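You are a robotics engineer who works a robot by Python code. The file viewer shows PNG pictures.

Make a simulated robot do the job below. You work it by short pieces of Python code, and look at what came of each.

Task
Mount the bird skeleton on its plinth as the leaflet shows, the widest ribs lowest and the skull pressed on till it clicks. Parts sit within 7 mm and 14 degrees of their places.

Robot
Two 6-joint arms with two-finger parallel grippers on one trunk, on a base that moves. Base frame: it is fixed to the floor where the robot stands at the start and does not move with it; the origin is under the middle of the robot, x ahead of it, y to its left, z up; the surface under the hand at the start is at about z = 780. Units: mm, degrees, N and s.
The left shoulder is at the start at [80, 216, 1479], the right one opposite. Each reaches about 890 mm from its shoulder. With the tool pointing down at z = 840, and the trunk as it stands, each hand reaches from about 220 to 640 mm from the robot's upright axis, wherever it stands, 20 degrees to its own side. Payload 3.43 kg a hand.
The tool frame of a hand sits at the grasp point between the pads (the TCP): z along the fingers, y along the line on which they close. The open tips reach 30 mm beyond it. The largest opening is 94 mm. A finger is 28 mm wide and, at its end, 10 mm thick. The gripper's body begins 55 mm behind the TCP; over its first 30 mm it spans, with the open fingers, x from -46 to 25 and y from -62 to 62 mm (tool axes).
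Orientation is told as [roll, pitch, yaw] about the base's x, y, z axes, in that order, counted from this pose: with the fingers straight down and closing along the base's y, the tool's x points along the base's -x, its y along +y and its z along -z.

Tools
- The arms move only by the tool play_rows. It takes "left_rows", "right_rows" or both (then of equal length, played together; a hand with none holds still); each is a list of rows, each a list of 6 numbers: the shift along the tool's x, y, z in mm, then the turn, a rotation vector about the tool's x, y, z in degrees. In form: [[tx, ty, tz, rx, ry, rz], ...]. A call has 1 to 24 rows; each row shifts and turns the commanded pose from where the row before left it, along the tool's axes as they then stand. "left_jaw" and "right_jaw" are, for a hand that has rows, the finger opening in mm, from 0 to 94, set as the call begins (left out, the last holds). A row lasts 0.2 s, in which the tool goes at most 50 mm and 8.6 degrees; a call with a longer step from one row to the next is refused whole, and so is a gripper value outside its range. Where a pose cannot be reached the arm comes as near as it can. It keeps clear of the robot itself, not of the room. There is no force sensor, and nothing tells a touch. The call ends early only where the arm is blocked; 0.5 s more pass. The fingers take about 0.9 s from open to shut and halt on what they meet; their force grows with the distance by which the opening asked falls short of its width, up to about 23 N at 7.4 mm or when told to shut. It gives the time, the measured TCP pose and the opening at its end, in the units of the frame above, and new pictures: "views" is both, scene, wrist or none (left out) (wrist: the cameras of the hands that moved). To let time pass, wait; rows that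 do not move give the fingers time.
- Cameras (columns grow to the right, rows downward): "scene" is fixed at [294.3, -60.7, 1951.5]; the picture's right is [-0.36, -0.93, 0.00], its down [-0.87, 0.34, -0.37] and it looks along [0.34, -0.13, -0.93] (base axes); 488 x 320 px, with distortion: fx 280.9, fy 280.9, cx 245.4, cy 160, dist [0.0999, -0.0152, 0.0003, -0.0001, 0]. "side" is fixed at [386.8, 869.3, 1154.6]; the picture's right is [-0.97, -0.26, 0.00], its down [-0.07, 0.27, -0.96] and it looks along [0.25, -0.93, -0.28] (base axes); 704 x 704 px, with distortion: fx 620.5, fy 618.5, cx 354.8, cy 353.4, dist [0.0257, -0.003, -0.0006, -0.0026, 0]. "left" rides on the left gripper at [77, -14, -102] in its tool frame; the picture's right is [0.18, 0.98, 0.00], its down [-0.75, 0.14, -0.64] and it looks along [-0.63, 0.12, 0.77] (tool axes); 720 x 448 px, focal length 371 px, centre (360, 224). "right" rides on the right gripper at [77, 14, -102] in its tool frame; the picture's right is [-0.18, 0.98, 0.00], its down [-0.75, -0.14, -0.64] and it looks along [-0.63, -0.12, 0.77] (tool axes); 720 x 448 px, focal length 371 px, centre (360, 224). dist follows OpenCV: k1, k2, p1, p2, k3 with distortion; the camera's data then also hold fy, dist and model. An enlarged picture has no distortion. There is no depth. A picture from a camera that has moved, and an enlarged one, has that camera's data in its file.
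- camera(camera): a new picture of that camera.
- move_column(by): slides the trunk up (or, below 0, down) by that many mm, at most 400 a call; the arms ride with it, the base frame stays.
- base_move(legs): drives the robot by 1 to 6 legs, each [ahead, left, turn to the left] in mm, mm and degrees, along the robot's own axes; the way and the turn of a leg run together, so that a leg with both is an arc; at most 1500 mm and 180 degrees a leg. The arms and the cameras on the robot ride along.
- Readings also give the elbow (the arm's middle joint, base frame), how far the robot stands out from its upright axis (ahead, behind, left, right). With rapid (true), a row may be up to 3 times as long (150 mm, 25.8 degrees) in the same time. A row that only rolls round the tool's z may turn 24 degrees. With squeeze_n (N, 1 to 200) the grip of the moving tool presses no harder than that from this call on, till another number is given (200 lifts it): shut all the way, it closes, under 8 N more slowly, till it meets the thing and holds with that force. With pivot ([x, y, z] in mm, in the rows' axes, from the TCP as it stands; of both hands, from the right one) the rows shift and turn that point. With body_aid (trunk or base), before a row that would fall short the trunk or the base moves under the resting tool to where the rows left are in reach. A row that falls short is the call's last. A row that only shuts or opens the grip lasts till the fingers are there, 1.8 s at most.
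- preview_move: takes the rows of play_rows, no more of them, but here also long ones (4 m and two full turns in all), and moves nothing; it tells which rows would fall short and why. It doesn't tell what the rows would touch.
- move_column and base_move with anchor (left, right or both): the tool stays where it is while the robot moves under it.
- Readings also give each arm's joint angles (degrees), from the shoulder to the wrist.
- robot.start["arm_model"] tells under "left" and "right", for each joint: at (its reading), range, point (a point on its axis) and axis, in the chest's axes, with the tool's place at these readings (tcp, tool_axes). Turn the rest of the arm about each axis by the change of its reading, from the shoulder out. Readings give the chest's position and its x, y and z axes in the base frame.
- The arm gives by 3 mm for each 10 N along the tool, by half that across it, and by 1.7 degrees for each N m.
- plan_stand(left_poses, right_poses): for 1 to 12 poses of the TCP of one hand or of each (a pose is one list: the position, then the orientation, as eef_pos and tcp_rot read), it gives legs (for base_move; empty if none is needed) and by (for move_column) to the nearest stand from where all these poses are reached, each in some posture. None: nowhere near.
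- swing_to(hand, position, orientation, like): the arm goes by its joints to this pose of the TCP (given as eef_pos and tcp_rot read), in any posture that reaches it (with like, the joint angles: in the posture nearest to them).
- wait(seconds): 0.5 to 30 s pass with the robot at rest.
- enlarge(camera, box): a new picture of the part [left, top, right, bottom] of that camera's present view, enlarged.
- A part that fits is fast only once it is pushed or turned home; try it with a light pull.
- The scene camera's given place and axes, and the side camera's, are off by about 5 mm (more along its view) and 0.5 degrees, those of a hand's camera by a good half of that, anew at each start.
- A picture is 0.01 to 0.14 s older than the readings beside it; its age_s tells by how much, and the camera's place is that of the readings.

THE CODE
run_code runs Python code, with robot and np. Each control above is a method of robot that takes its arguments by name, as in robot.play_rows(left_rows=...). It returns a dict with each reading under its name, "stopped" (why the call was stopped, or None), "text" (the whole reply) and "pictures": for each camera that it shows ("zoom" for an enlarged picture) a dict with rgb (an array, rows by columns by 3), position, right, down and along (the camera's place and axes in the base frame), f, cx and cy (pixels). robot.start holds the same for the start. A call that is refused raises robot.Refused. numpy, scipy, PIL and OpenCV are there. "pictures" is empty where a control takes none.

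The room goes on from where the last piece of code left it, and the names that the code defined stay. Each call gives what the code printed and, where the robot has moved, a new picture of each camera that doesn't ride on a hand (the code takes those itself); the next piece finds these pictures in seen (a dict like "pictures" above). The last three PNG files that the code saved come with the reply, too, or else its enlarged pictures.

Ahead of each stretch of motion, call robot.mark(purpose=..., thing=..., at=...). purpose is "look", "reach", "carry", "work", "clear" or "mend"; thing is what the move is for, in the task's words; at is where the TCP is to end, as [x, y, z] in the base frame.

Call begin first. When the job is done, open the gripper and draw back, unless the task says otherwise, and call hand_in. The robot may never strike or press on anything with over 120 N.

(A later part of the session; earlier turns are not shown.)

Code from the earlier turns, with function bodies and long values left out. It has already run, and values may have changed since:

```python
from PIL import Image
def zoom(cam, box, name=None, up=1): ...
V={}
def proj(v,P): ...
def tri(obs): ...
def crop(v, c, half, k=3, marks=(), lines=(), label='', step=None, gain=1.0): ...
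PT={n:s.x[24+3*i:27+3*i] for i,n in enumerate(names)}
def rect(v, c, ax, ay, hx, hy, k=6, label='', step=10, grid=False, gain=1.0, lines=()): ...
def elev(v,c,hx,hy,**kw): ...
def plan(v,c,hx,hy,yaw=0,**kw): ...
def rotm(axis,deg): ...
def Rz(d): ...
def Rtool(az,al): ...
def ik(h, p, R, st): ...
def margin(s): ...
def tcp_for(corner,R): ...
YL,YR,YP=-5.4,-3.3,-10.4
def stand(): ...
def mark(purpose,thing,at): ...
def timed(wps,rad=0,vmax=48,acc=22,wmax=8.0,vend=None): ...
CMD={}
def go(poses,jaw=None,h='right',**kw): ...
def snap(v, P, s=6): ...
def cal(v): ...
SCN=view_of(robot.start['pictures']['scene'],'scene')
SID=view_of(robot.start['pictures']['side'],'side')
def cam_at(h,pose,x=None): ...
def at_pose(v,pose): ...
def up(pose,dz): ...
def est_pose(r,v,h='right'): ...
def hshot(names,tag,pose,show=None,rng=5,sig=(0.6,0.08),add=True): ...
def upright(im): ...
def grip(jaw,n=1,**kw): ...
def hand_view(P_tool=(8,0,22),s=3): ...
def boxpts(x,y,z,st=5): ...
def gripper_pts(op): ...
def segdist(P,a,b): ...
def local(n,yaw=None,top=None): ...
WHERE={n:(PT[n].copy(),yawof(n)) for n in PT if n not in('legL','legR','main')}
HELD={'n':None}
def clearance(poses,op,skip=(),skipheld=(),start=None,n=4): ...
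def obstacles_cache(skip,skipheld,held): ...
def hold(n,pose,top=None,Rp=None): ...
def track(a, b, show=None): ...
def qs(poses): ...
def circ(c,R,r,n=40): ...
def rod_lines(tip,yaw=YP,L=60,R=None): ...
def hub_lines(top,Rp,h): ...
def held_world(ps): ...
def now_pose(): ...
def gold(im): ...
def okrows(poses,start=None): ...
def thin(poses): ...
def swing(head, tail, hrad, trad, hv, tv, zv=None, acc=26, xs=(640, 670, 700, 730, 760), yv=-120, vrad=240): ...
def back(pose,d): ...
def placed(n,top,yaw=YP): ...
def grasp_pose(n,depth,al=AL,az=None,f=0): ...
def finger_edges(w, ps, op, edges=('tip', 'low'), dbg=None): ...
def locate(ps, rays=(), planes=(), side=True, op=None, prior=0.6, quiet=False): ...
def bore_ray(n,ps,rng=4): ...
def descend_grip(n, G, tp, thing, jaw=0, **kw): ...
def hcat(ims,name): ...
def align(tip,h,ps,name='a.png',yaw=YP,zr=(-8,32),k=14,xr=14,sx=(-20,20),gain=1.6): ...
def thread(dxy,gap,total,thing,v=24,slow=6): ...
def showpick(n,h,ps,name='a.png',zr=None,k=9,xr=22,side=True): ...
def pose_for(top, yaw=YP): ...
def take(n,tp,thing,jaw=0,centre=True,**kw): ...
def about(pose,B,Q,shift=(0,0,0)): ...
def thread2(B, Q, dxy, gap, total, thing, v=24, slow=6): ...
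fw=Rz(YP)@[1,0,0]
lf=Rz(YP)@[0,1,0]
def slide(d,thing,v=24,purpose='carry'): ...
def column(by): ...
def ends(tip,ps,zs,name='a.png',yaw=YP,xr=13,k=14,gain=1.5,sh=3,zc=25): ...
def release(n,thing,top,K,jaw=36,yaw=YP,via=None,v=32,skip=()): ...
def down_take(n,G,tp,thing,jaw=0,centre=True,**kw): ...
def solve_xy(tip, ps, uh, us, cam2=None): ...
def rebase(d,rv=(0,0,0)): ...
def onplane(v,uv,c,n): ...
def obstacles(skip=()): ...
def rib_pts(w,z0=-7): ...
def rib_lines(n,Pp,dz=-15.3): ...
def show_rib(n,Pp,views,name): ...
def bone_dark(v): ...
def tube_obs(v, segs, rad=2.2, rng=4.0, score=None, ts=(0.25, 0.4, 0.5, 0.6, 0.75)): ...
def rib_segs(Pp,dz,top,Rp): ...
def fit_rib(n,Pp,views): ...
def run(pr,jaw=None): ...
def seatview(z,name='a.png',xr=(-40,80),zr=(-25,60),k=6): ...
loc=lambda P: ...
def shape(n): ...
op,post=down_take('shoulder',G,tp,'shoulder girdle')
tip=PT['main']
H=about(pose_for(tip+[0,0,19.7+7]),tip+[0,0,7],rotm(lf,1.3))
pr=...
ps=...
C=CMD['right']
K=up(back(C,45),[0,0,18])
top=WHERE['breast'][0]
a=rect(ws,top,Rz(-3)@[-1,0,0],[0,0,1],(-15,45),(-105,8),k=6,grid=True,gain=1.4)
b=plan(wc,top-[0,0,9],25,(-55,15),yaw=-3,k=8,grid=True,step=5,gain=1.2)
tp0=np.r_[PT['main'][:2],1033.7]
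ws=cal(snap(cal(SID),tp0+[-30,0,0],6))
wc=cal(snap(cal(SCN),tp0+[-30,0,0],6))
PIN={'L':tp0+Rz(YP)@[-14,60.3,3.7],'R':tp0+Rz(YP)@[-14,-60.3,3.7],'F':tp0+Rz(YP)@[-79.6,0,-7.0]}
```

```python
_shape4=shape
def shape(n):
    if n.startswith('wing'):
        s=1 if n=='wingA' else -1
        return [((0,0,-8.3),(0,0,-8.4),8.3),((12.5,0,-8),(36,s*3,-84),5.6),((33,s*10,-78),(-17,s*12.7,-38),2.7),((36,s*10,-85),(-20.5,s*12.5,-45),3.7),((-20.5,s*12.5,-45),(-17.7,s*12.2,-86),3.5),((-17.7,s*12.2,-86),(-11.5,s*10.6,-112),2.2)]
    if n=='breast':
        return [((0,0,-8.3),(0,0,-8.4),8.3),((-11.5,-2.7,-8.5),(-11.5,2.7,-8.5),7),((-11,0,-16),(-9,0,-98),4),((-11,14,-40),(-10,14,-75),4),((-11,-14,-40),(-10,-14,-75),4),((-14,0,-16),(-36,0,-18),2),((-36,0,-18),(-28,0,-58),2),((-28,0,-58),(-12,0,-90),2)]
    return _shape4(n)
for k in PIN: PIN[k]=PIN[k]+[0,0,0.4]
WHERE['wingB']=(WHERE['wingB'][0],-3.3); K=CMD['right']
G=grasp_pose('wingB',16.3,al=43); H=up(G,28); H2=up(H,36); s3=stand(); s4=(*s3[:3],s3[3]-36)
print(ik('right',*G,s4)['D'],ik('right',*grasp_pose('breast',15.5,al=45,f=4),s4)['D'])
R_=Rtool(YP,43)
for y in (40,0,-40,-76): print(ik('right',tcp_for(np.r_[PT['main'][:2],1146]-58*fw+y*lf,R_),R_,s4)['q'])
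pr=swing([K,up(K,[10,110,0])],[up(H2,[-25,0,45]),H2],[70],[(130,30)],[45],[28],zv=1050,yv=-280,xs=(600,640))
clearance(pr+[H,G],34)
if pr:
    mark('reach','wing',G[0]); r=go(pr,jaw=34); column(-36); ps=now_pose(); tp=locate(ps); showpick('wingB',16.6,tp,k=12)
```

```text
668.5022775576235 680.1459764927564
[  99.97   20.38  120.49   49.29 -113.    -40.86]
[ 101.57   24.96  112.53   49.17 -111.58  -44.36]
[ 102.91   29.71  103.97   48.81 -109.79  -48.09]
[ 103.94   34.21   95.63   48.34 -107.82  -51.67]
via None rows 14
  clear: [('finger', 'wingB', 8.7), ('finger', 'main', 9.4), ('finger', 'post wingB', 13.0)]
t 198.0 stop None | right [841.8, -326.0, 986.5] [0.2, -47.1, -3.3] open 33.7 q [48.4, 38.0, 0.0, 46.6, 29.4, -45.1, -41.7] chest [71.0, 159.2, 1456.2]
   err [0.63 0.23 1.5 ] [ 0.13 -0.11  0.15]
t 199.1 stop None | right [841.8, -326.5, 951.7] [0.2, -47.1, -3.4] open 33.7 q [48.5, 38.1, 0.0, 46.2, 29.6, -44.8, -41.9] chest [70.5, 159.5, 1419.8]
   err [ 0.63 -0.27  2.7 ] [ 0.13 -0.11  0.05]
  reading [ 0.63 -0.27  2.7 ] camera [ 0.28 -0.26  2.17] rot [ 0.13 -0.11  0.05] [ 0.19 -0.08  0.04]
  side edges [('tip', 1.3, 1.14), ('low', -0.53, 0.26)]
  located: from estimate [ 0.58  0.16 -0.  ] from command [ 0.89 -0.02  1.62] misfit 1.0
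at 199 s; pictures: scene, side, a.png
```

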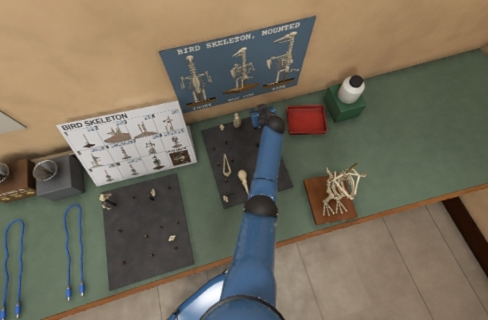

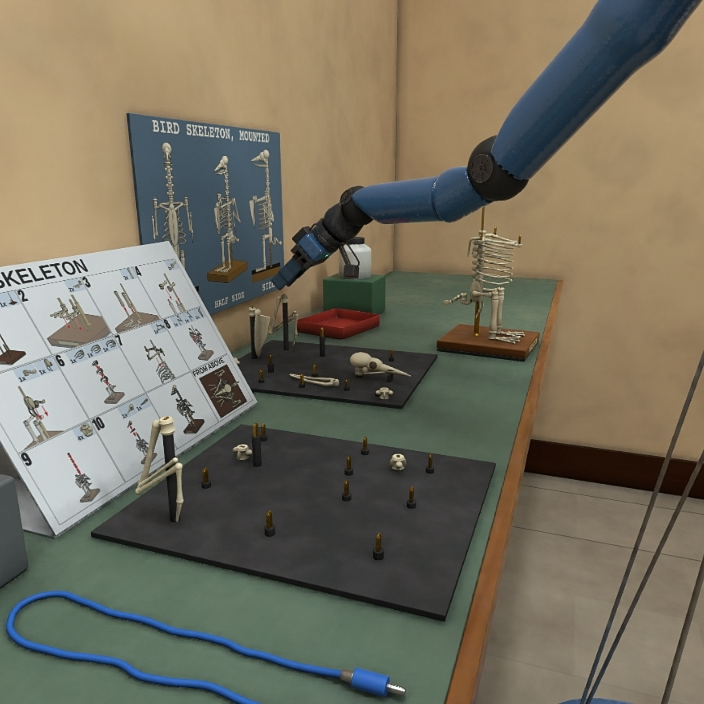

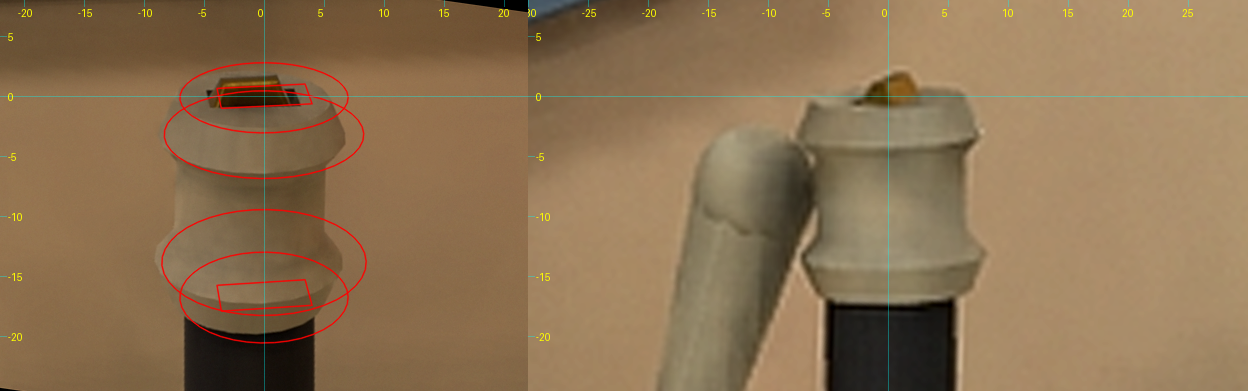

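```python
G=grasp_pose('wingB',16.0,al=43)
op,post=down_take('wingB',G,up(tp,[0,-1.1,0.2]),'wing')
if 12.5<op<16.5:
    mark('carry','wing',CMD['right'][0]+[0,0,50]); column(50)
    tip=PIN['R']; C=CMD['right']; H=about(pose_for(tip+[0,0,16.3+6]),tip+[0,0,6],rotm(lf,-1.0))
    at=lambda x,y,z: pose_for(np.r_[PT['main'][:2],z]+x*fw+y*lf)
    pr=swing([C,up(C,[-20,10,70])],[at(-45,130,1168),at(-64,40,1165),at(-64,-85,1165),up(H,-20*lf+[0,0,4]),H],[(30,100)],[90,40,(45,70),(25,14)],[45],[40,36,36,14],zv=1100,yv=-280,xs=(660,700),acc=22)
    if pr: clearance(pr,op,skipheld=()); print(min(margin(ik('right',*p,stand())) for p in pr))
```

```text
t 200.1 stop None | right [840.6, -325.5, 920.4] [0.2, -47.1, -3.4] open 33.7 q [48.4, 40.3, 0.0, 36.6, 33.8, -38.6, -47.6] chest [71.2, 158.6, 1421.5]
   err [ 0.32 -0.39  0.92] [ 0.13 -0.11  0.05]
t 200.9 stop None | right [840.8, -325.6, 920.3] [0.2, -47.1, -3.4] open 13.8 q [48.4, 40.5, 0.0, 36.4, 33.9, -38.4, -47.7] chest [71.0, 158.5, 1421.5]
   err [ 0.52 -0.49  0.82] [ 0.13 -0.11  0.05]
held wingB [ 2.3  -0.   19.09]
t 202.1 stop None | right [841.3, -325.2, 970.7] [0.2, -47.1, -3.3] open 13.8 q [48.3, 40.3, 0.0, 36.8, 33.7, -38.7, -47.4] chest [70.2, 159.8, 1470.4]
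   err [ 1.02 -0.09  1.22] [ 0.13 -0.11  0.15]
via None rows 22
  clear: [('held', 'post wingB', 1.2), ('held', 'shoulder', 5.1), ('finger', 'shoulder', 8.2), ('held', 'main', 18.7), ('held', 'ribW', 20.5)]
3.238433096090418
at 202 s; pictures: scene, side, b.png
```

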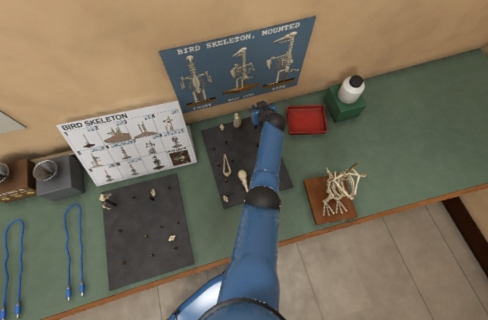

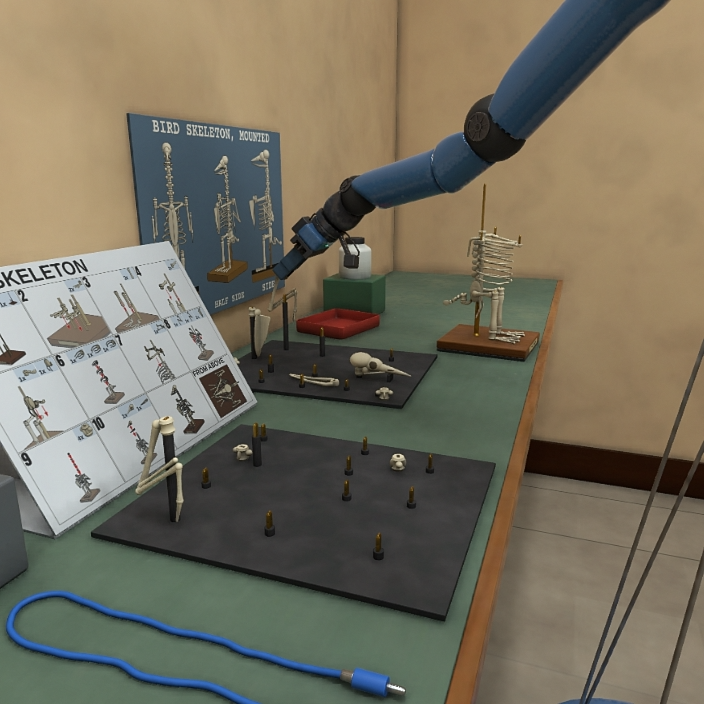

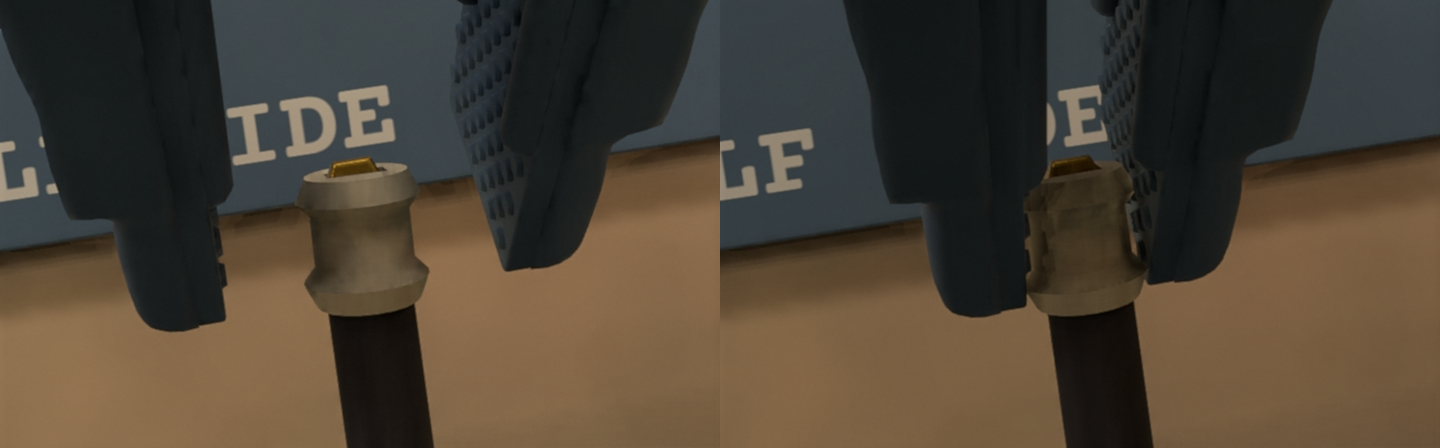

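```python
print(CMD['right'], stand())
```

```text
(array([ 840.28, -325.11,  969.48]), array([[-0.68,  0.06,  0.73],
       [ 0.04,  1.  , -0.04],
       [-0.73,  0.  , -0.68]])) (69.1, 155.4, 17.0, 1470.4)
at 202 s; pictures: none, as the robot has not moved
```

```python
C=CMD['right']
for d0 in ([0,-6,75],[0,-10,75],[0,0,75],[5,-8,75]):
    pr=swing([C,up(C,d0)],[at(-45,130,1168),at(-64,40,1165),at(-64,-85,1165),up(H,-20*lf+[0,0,4]),H],[(30,100)],[90,40,(45,70),(25,14)],[45],[40,36,36,14],zv=1100,yv=-280,xs=(660,700),acc=22)
    if pr: clearance(pr,14,skip=('wingB',),skipheld=('wingB',))
print(held_world(C)[0], WHERE['wingB'])
hv=robot.camera(camera='right')['pictures']['right']; Image.fromarray(hv['rgb']).save('a.png')
```

```text
via None rows 22
  clear: [('held', 'shoulder', 5.1), ('finger', 'shoulder', 8.2), ('held', 'main', 18.8), ('held', 'ribW', 20.5)]
via None rows 22
  clear: [('held', 'shoulder', 5.1), ('finger', 'shoulder', 8.2), ('held', 'main', 18.8), ('held', 'ribW', 20.5)]
via None rows 22
  clear: [('held', 'shoulder', 5.1), ('finger', 'shoulder', 8.2), ('held', 'main', 18.8), ('held', 'ribW', 20.5)]
via None rows 23
  clear: [('held', 'shoulder', 5.1), ('finger', 'shoulder', 8.2), ('held', 'main', 18.7), ('held', 'ribW', 20.5)]
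[ 852.65 -325.83  954.78] (array([ 853.54, -326.95,  906.6 ]), -3.3)
at 202 s; pictures: scene, side, a.png
```

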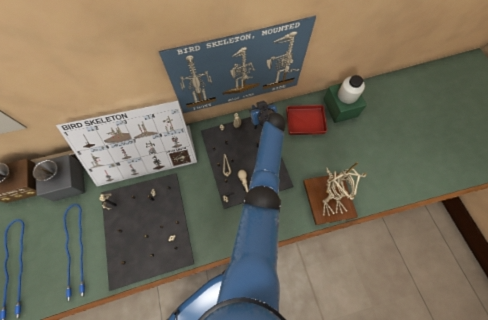

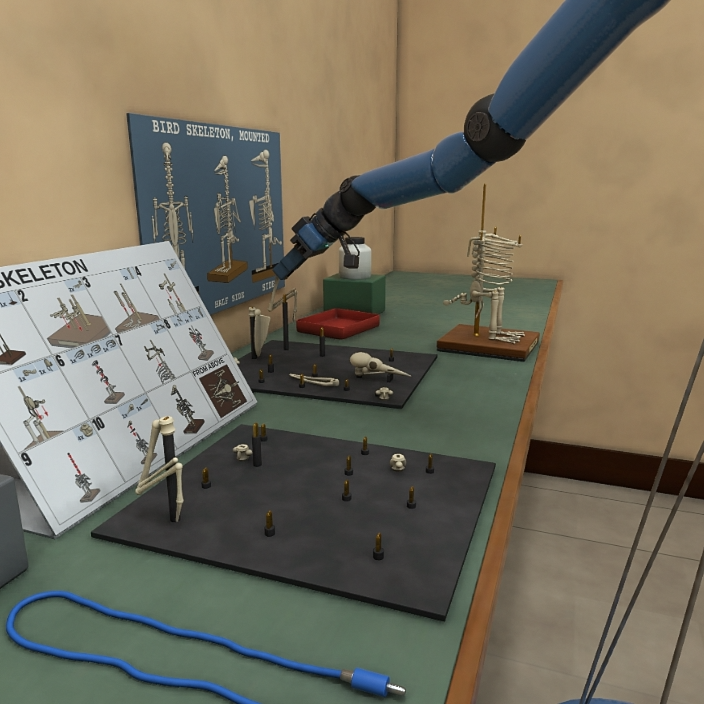

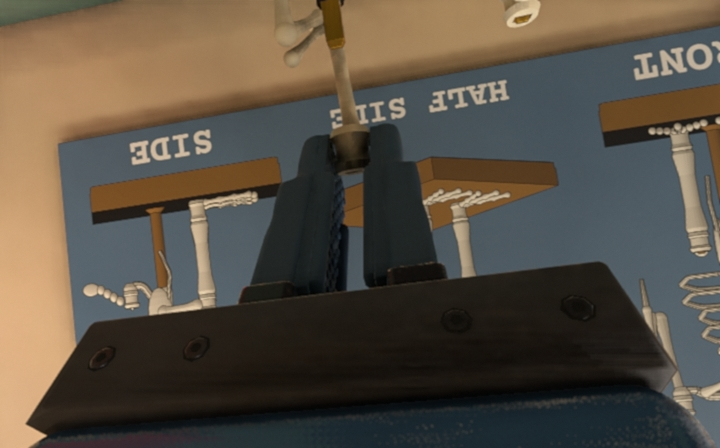

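```python
for d0 in ([0,-6,75],[0,-10,75],[0,0,75]):
    pr=swing([C,up(C,d0)],[at(-45,130,1168),at(-64,40,1165),at(-64,-85,1165),up(H,-20*lf+[0,0,4]),H],[(30,100)],[90,40,(45,70),(25,14)],[45],[40,36,36,14],zv=1100,yv=-280,xs=(660,700),acc=22)
    if pr: clearance(pr,14)
clearance([C],14)
```

```text
via None rows 22
  clear: [('held', 'post wingB', 3.0), ('held', 'shoulder', 5.1), ('finger', 'shoulder', 8.2), ('held', 'main', 18.8), ('held', 'ribW', 20.5)]
via None rows 22
  clear: [('held', 'post wingB', 3.2), ('held', 'shoulder', 5.1), ('finger', 'shoulder', 8.2), ('held', 'main', 18.8), ('held', 'ribW', 20.5)]
via None rows 22
  clear: [('held', 'post wingB', 2.8), ('held', 'shoulder', 5.1), ('finger', 'shoulder', 8.2), ('held', 'main', 18.8), ('held', 'ribW', 20.5)]
  clear: [('held', 'post wingB', 2.8)]
at 202 s; pictures: scene, side
```

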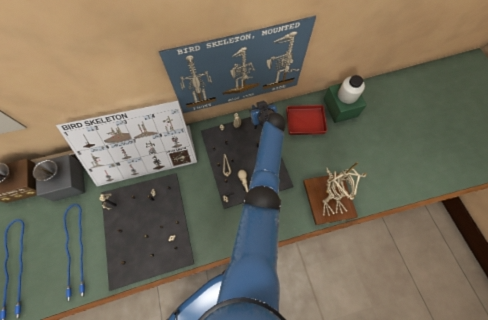

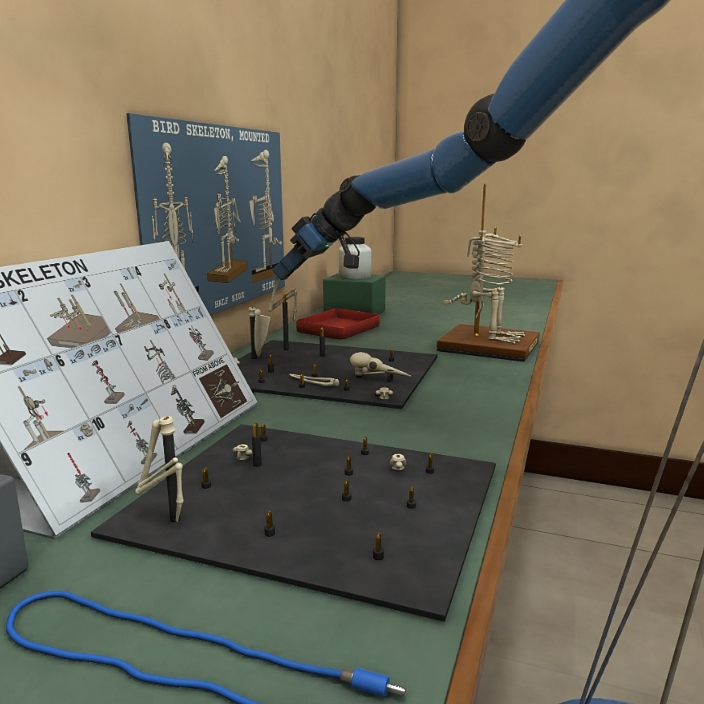

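```python
pr=swing([C,up(C,[0,-8,75])],[at(-45,130,1168),at(-64,40,1165),at(-64,-85,1165),up(H,-20*lf+[0,0,4]),H],[(30,100)],[90,40,(45,70),(25,14)],[45],[40,36,36,14],zv=1100,yv=-280,xs=(660,700),acc=22)
mark('carry','wing to the right shoulder pin',H[0]); run(pr)
ps=now_pose(); tip=PIN['R']
ends(tip,ps,((-10,28),),zc=10,xr=16,k=12)
Image.fromarray(hand_view(s=2)['rgb']).save('b.png')
print(held_world(ps)[0]-tip)
```

```text
via None rows 22
t 207.0 stop None | right [429.4, -547.5, 1076.3] [0.2, -48.1, -10.5] open 13.8 q [99.1, 25.1, 0.0, 81.6, 45.1, -88.2, -65.4] chest [69.8, 160.2, 1470.5]
   err [1.17 0.69 1.72] [ 0.11 -0.12  0.05]
  reading [1.17 0.69 1.72] camera [0.25 1.86 2.57] rot [ 0.11 -0.12  0.05] [ 0.12 -0.16  0.04]
[ 0.22  0.93 23.75]
at 207 s; pictures: scene, side, a.png, b.png
```

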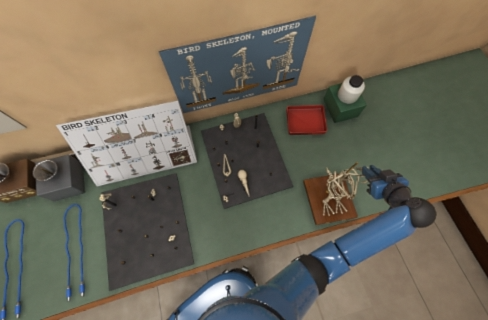

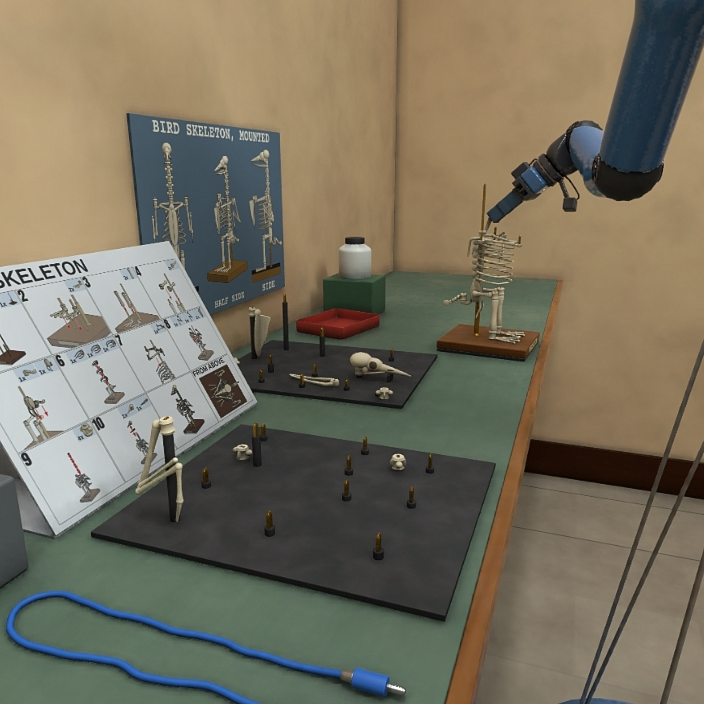

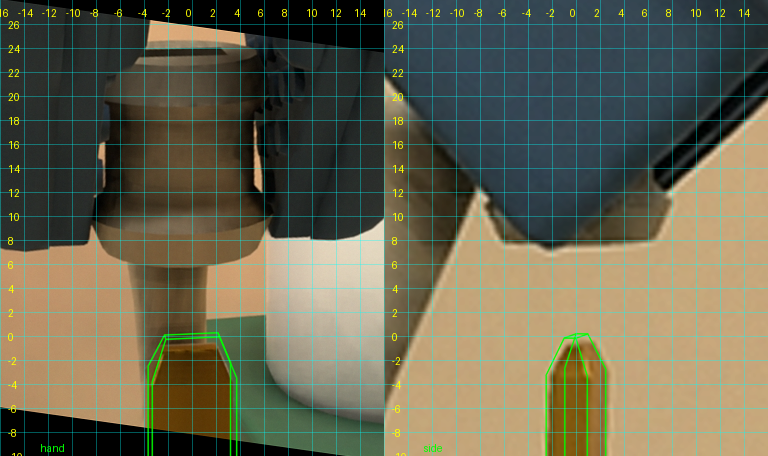

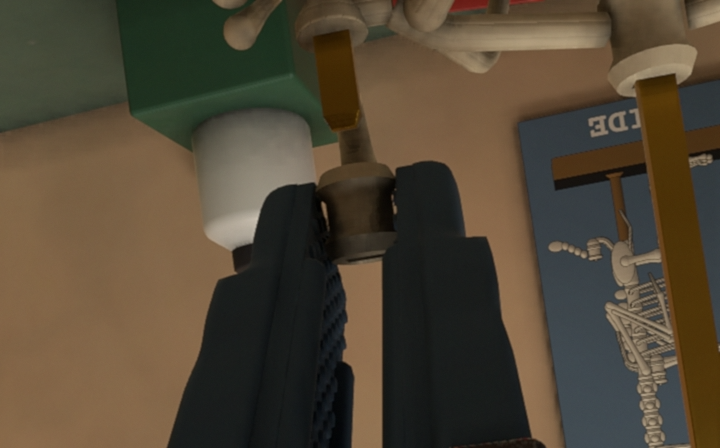

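```python
ws=cal(snap(cal(SID),tip+[0,0,0],6))
hcat([elev(ws,tip,(-12,12),(-4,20),k=24,step=2,gain=1.3,grid=True),elev(ws,tip,(-50,30),(-60,30),k=7,step=10,gain=1.3,grid=True)],'a.png')
dxy=solve_xy(tip,ps,-0.8,0.2)
```

```text
shift [ 0.24 -0.91]
at 207 s; pictures: a.png
```

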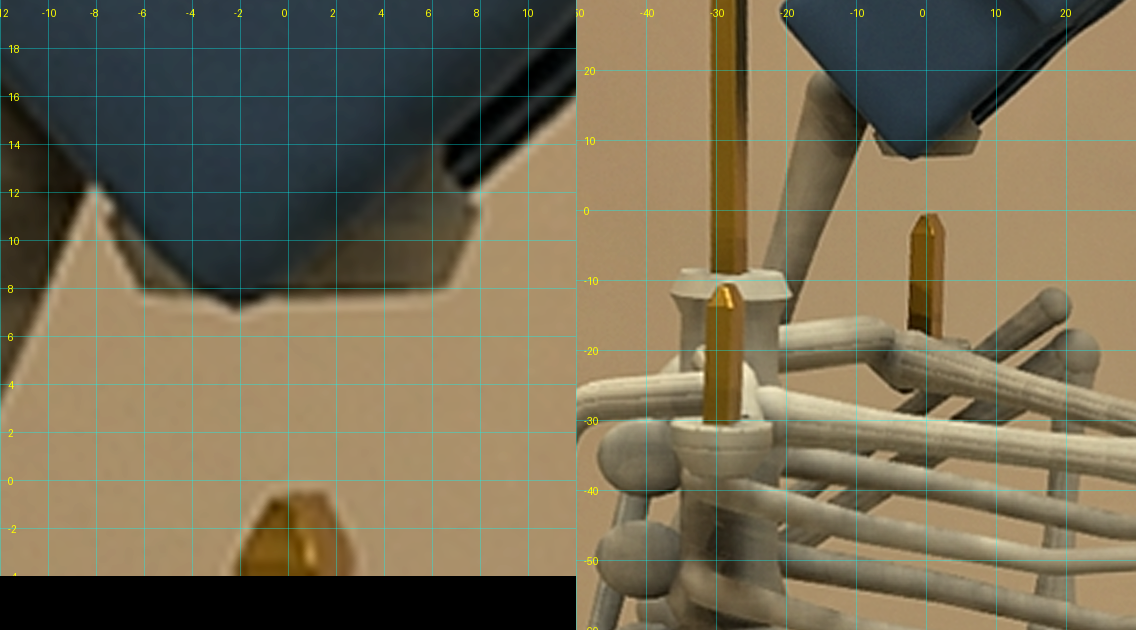

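```python
dxy=solve_xy(tip,ps,-0.8,-0.15)
thread2(tip+[0,0,7.8],rotm(lf,-0.5),dxy,8.2,25.8,'wing onto the right shoulder pin',v=14)
ps=now_pose()
ws=cal(snap(cal(SID),tip+[0,0,-10],6))
wh=at_pose(snap(cam_at('right',ps),tip+[0,0,-12],4),ps)
hcat([elev(wh,tip,(-18,18),(-32,8),k=12,step=2,gain=1.5,grid=True),elev(ws,tip,(-40,30),(-40,15),k=9,step=10,gain=1.3,grid=True)],'a.png')
```

```text
shift [-0.12 -0.8 ]
t 208.3 stop None | right [428.8, -548.7, 1051.3] [0.1, -48.8, -10.6] open 13.8 q [99.3, 24.5, 0.0, 77.7, 45.9, -85.0, -68.8] chest [70.4, 159.9, 1471.8]
   err [0.94 0.24 2.64] [ 0.01 -0.31 -0.12]
  reading [0.94 0.24 2.64] camera [-0.48 -0.67  2.39] rot [ 0.01 -0.31 -0.12] [ 0.16 -0.21  0.05]
at 208 s; pictures: scene, side, a.png
```

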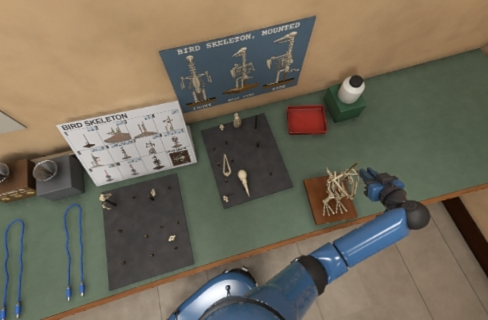

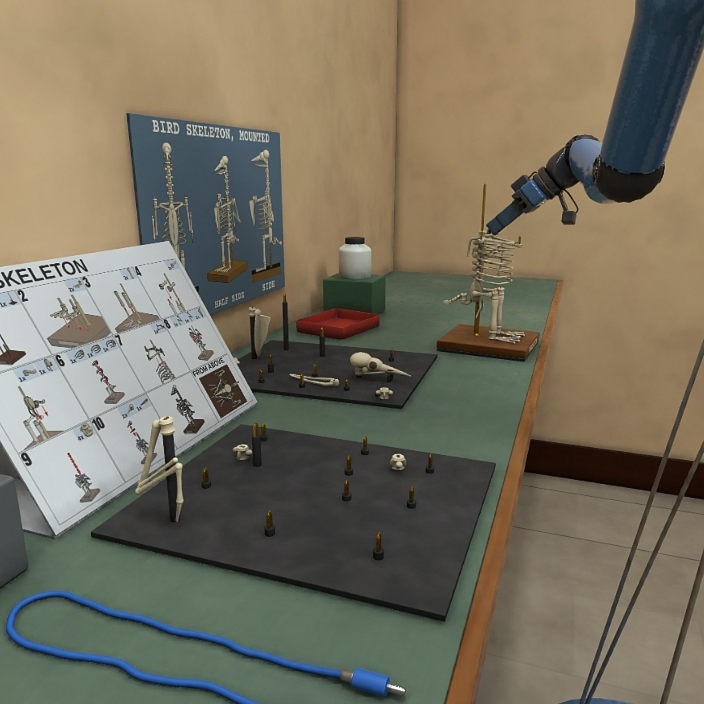

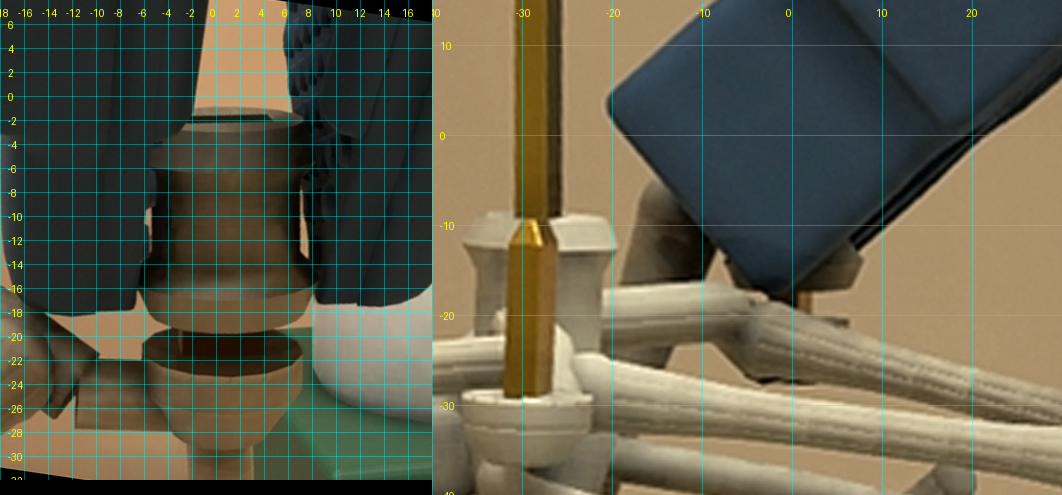

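```python
slide(2.6,'wing onto the right shoulder pin',v=8)
ps=now_pose()
ws=cal(snap(cal(SID),tip+[0,0,-10],6))
wh=at_pose(snap(cam_at('right',ps),tip+[0,0,-12],4),ps)
hcat([elev(wh,tip,(-18,18),(-32,8),k=12,step=2,gain=1.5,grid=True),elev(ws,tip,(-40,30),(-40,15),k=9,step=10,gain=1.3,grid=True)],'a.png')
```

```text
t 208.8 stop None | right [428.6, -548.7, 1050.9] [0.3, -48.9, -10.6] open 13.8 q [99.4, 24.6, 0.0, 77.2, 46.1, -84.8, -69.1] chest [69.6, 159.9, 1469.9]
   err [0.74 0.24 4.84] [ 0.12 -0.43  0.03]
  reading [0.74 0.24 4.84] camera [-0.16  0.47  3.49] rot [ 0.12 -0.43  0.03] [ 0.07 -0.41  0.03]
at 209 s; pictures: scene, side, a.png
```

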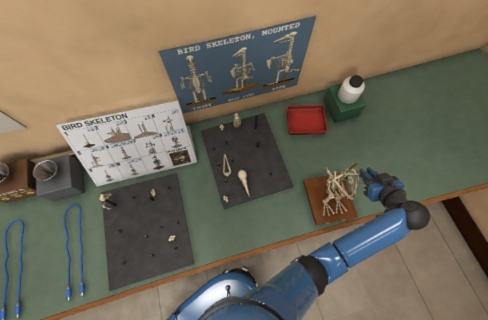

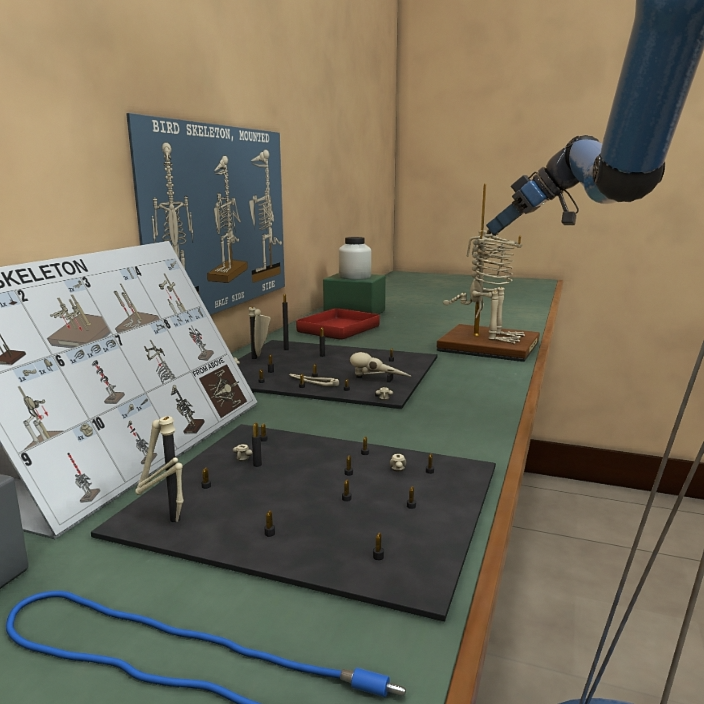

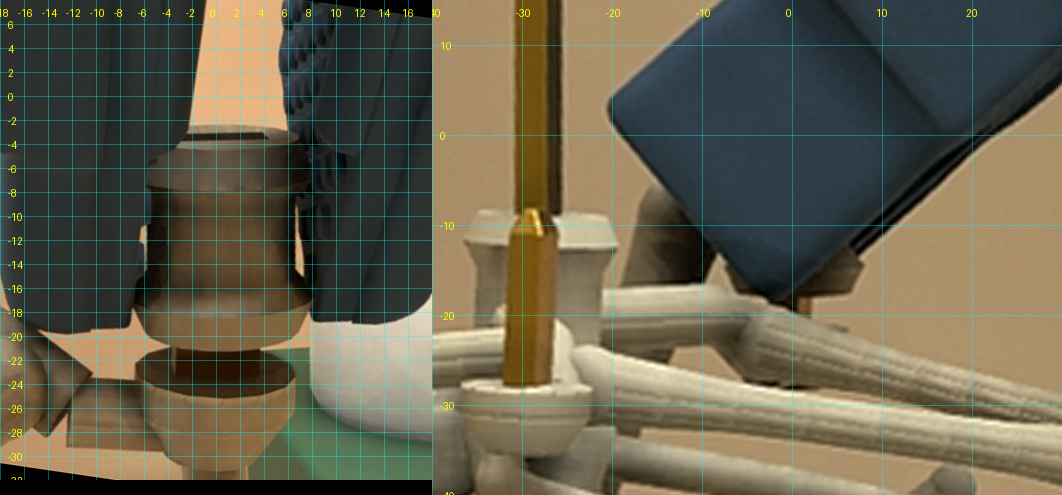

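```python
C=CMD['right']; placed('wingB',PIN['R']+[0,0,-2.5],YP)
A=up(C,3.5); K=up(back(A,28),14)
pr=[A]*4+timed([A,up(back(A,8),5),K],rad=6,vmax=28,acc=16); print(len(pr),okrows(pr)[0])
mark('clear','wing on the right shoulder pin',K[0]); go(pr,jaw=24)
ps=now_pose()
ws=cal(snap(cal(SID),tip+[0,0,-10],6))
hcat([upright(Image.fromarray(hand_view(P_tool=(15,0,55),s=2)['rgb'])),elev(ws,tip,(-40,30),(-40,15),k=9,step=10,gain=1.3,grid=True)],'a.png')
```

```text
8 True
t 210.6 stop None | right [406.7, -545.1, 1083.7] [0.3, -48.3, -10.7] open 23.9 q [101.6, 24.5, 0.0, 83.8, 46.1, -90.9, -65.9] chest [68.9, 160.2, 1471.0]
   err [-0.54  0.06  1.58] [ 0.23  0.16 -0.08]
  reading [-0.54  0.06  1.58] camera [ 0.19 -1.25  2.64] rot [ 0.23  0.16 -0.08] [ 0.24 -0.05 -0.14]
at 211 s; pictures: scene, side, a.png
```

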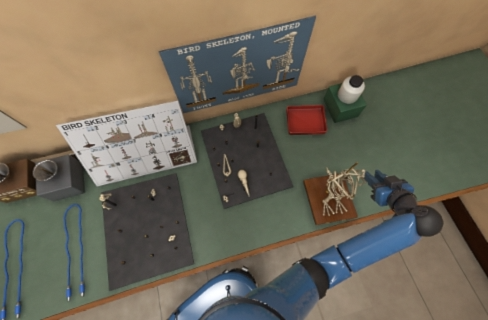

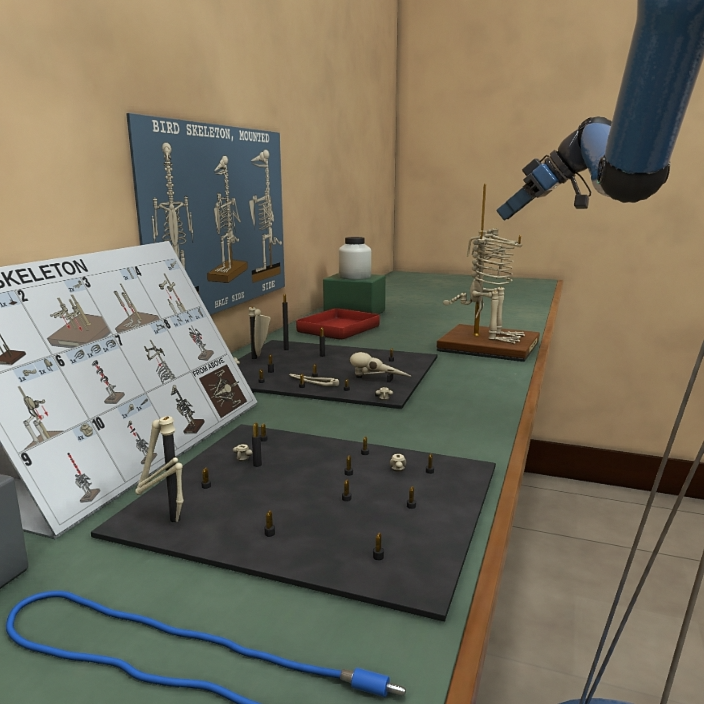

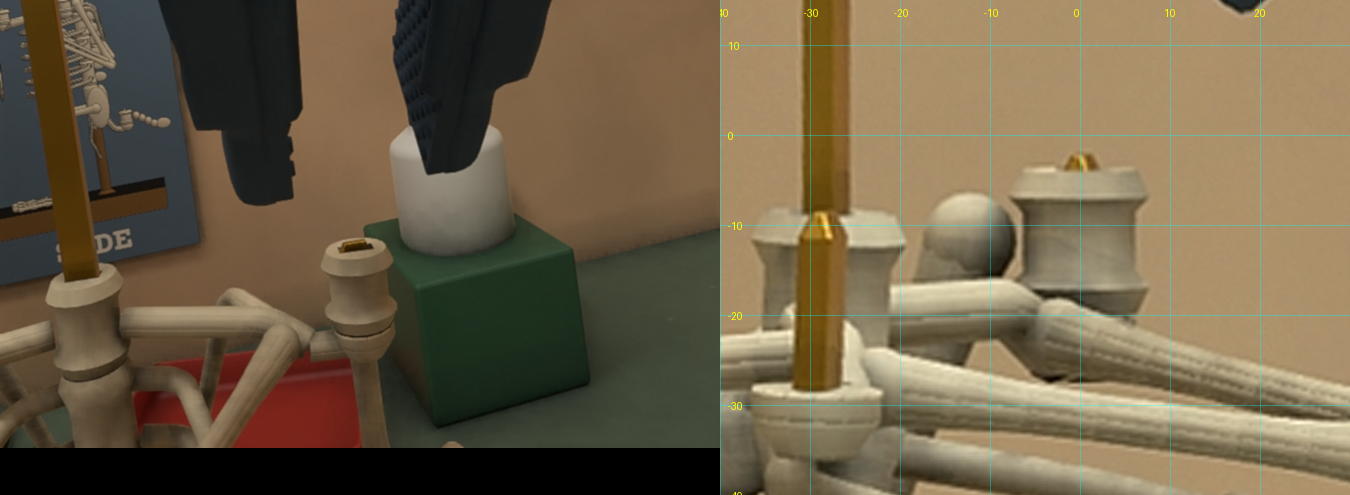

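```python
HELD['n']=None
C=CMD['right']; G=grasp_pose('wingA',12,al=43); Hh=up(G,26)
print(G[0],ik('right',*G,stand()) is not None and margin(ik('right',*G,stand())))
pr=swing([C,up(C,90*lf-6*fw+[0,0,8]),up(C,190*lf+50*fw+[0,0,8])],[up(back(Hh,30),10),Hh],[60,80],[30],[40,49],[24],zv=1060,yv=-100,xs=(640,670,700),acc=24)
if pr: clearance(pr,36); print(np.array([p for p,R in pr]).round())
```

```text
[715.26 340.66 925.29] 10.737127044039482
via 640 rows 24
  clear: [('finger', 'main', 9.8), ('finger', 'wingA', 20.4), ('finger', 'post wingA', 20.8), ('finger', 'shoulder', 22.3)]
[[ 409. -534. 1083.]
 [ 413. -502. 1086.]
 [ 422. -465. 1089.]
 [ 442. -426. 1090.]
 [ 471. -389. 1090.]
 [ 498. -351. 1087.]
 [ 522. -310. 1084.]
 [ 545. -269. 1079.]
 [ 566. -227. 1074.]
 [ 585. -184. 1068.]
 [ 602. -141. 1062.]
 [ 617.  -97. 1056.]
 [ 631.  -52. 1049.]
 [ 643.   -7. 1042.]
 [ 653.   38. 1035.]
 [ 661.   84. 1027.]
 [ 668.  130. 1019.]
 [ 673.  176. 1011.]
 [ 679.  222. 1003.]
 [ 684.  269.  995.]
 [ 690.  311.  987.]
 [ 696.  334.  978.]
 [ 709.  341.  960.]
 [ 715.  341.  951.]]
at 211 s; pictures: scene, side
```

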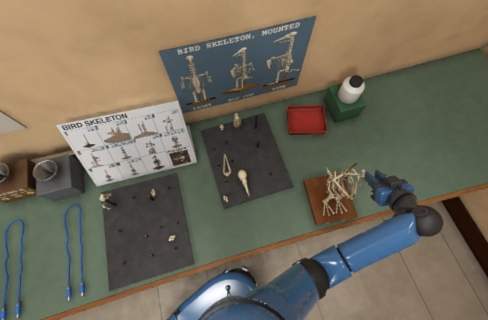

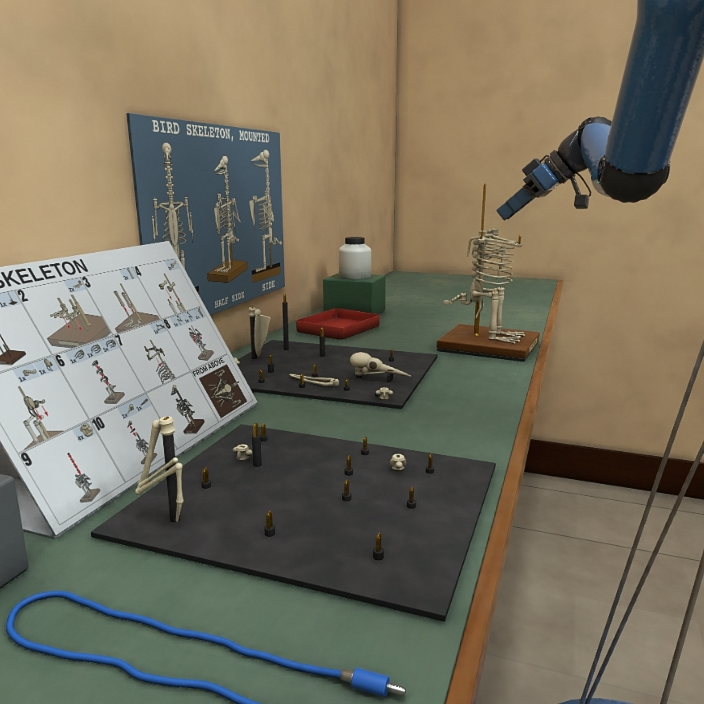

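```python
pr=swing([C,up(C,88*lf-17*fw+[0,0,6]),up(C,190*lf+40*fw+[0,0,6])],[up(back(Hh,22),8),Hh],[50,80],[30],[46,49],[26],zv=1060,yv=-100,xs=(640,670,700),acc=27)
clearance(pr,36)
if len(pr)<=24:
    mark('reach','left wing',Hh[0]); run(pr,jaw=36)
    ps=now_pose(); rays=bore_ray('wingA',ps); tp=locate(ps,rays); showpick('wingA',16.3,tp)
    Image.fromarray(hand_view(P_tool=(20,0,45),s=2)['rgb']).save('b.png')
```

```text
via 640 rows 23
  clear: [('finger', 'main', 18.8), ('finger', 'wingA', 20.4), ('finger', 'post wingA', 20.8), ('finger', 'shoulder', 20.9)]
t 215.7 stop None | right [716.6, 340.5, 954.6] [0.1, -47.3, -5.8] open 35.5 q [-29.8, 29.4, 0.0, 53.1, -43.5, -57.7, 68.3] chest [69.3, 160.2, 1471.0]
   err [ 1.34 -0.16  3.31] [ 0.04 -0.31 -0.33]
  reading [ 1.34 -0.16  3.31] camera [0.92 0.43 3.58] rot [ 0.04 -0.31 -0.33] [ 0.06 -0.34 -0.31]
  bore wingA [-1.43  0.18  0.  ] 0.5 [7.   5.45] 0.22
  side edges [('tip', -0.3, 0.75), ('low', -1.1, 0.26)]
  located: from estimate [ 0.51 -0.09  0.72] from command [1.26 0.01 3.02] misfit 1.2
at 216 s; pictures: scene, side, a.png, b.png
```

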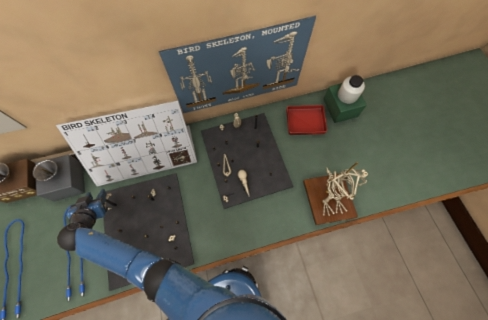

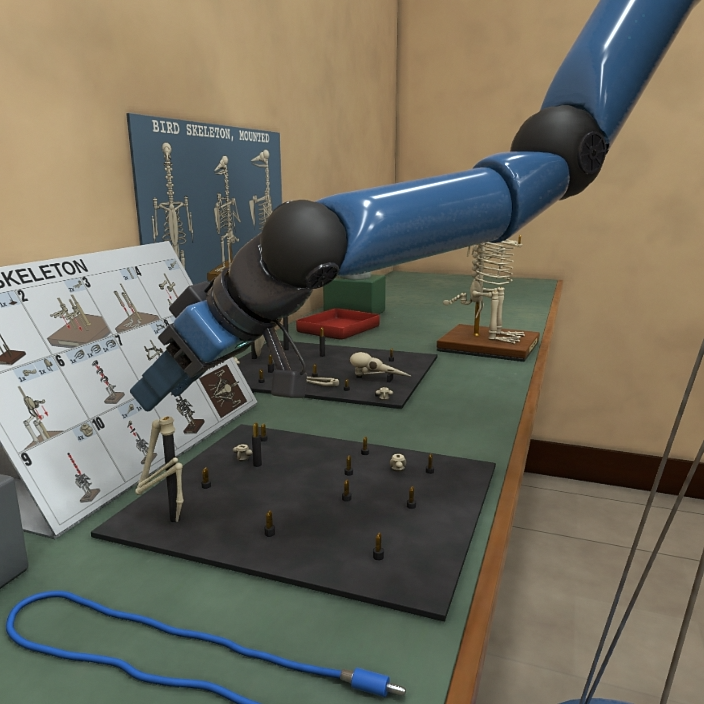

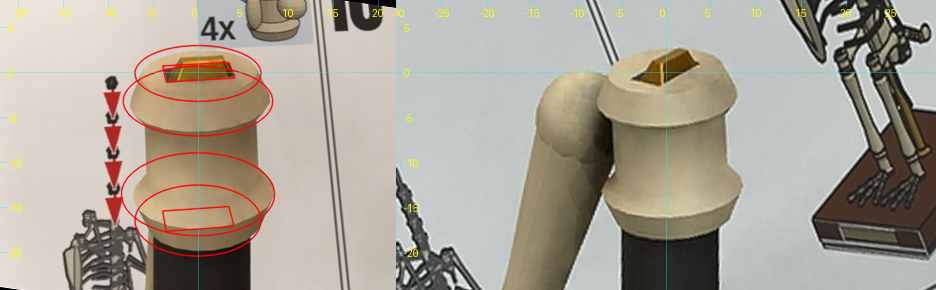

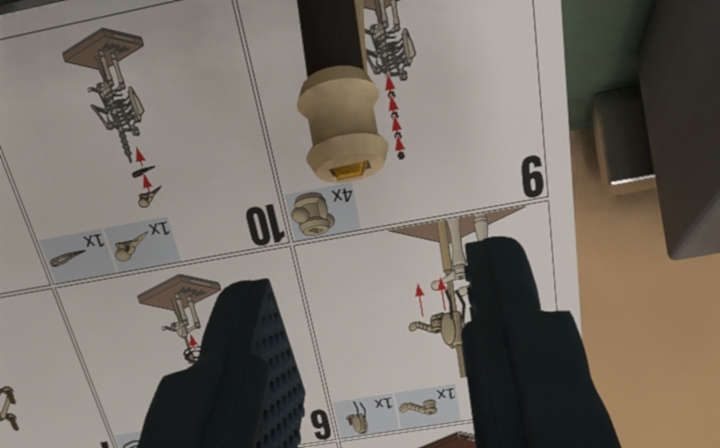

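```python
hv=robot.camera(camera='right')['pictures']['right']; im=Image.fromarray(hv['rgb']).rotate(180); im.resize((1440,896),Image.LANCZOS).save('a.png')
z1=zoom('right',[180,30,360,142]); z2=zoom('right',[300,30,480,142])
hcat([Image.fromarray(z1['rgb']).rotate(180),Image.fromarray(z2['rgb']).rotate(180)],'b.png')
```

```text
at 216 s; pictures: a.png, b.png
```

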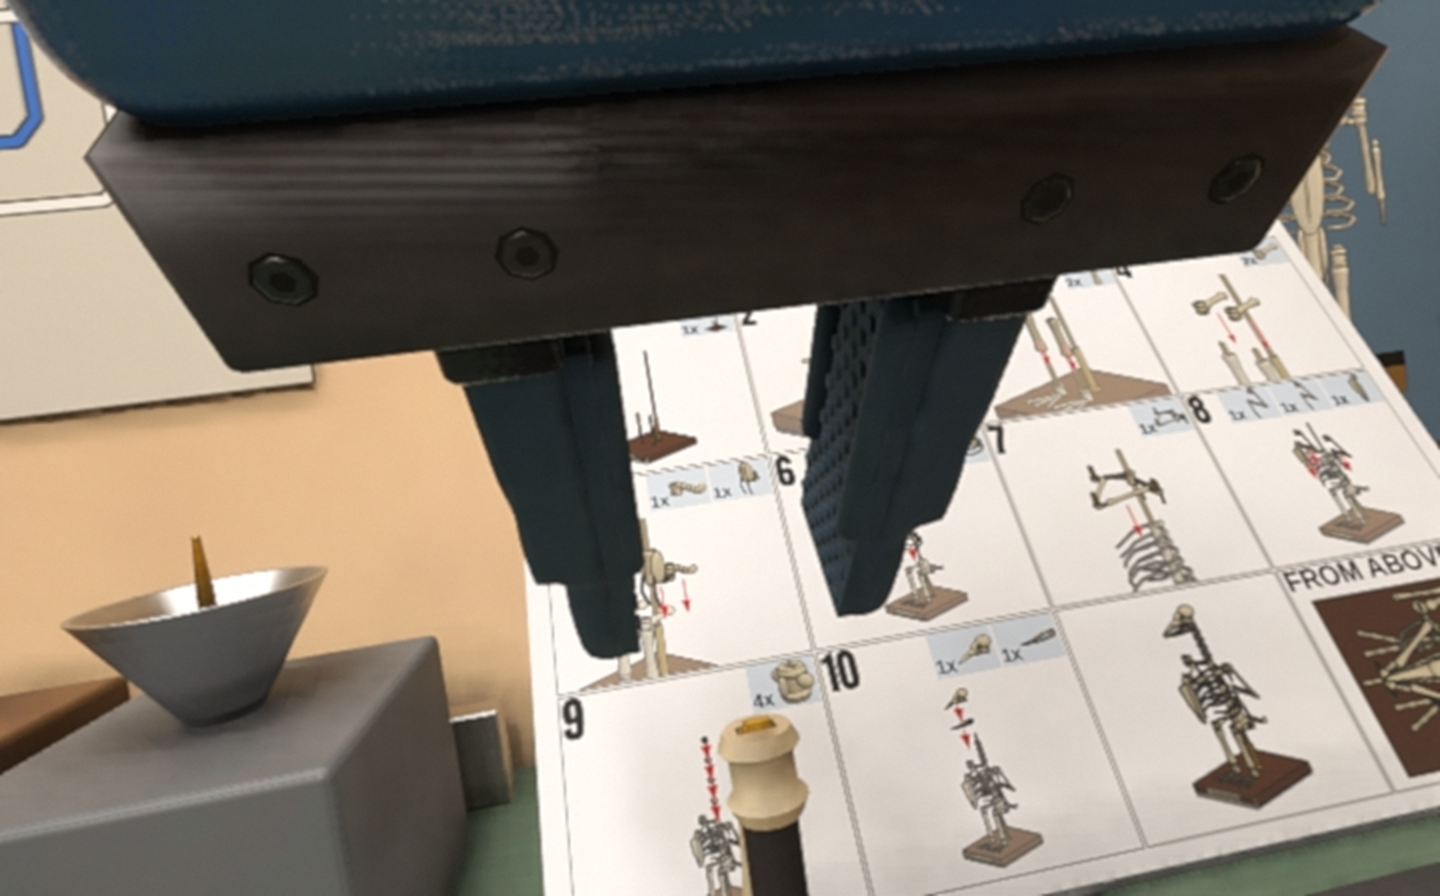

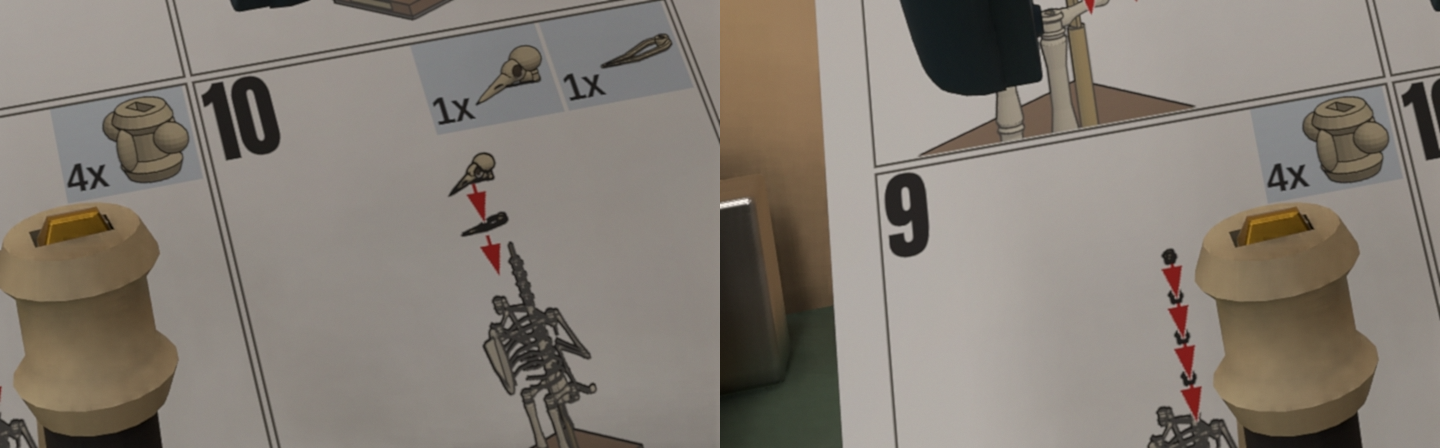

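```python
op,b=down_take('wingA',G,tp,'left wing'); print(op)
ps=now_pose(); tp2=locate(ps); showpick('wingA',16.3,tp2)
```

```text
t 216.7 stop None | right [716.1, 342.2, 925.0] [0.1, -47.3, -5.7] open 35.5 q [-29.8, 31.8, 0.0, 43.3, -47.1, -52.5, 74.6] chest [69.2, 160.6, 1471.0]
   err [2.1  1.54 2.72] [ 0.04 -0.31 -0.23]
t 217.7 stop None | right [716.3, 342.1, 924.6] [0.0, -47.3, -5.7] open 13.7 q [-29.8, 32.0, 0.0, 42.9, -47.2, -52.4, 74.8] chest [69.2, 160.3, 1471.0]
   err [2.3  1.44 2.32] [-0.03 -0.3  -0.3 ]
held wingA [ 5.22 -0.   21.82]
13.7
  reading [2.3  1.44 2.32] camera [3.14 0.14 1.09] rot [-0.03 -0.3  -0.3 ] [-0.05 -0.22 -0.34]
  side edges [('tip', -0.75, 0.04), ('low', -1.1, 0.14)]
  located: from estimate [ 0.2  -0.28  1.09] from command [2.01 0.25 2.23] misfit 1.8
at 218 s; pictures: scene, side, b.png, a.png
```

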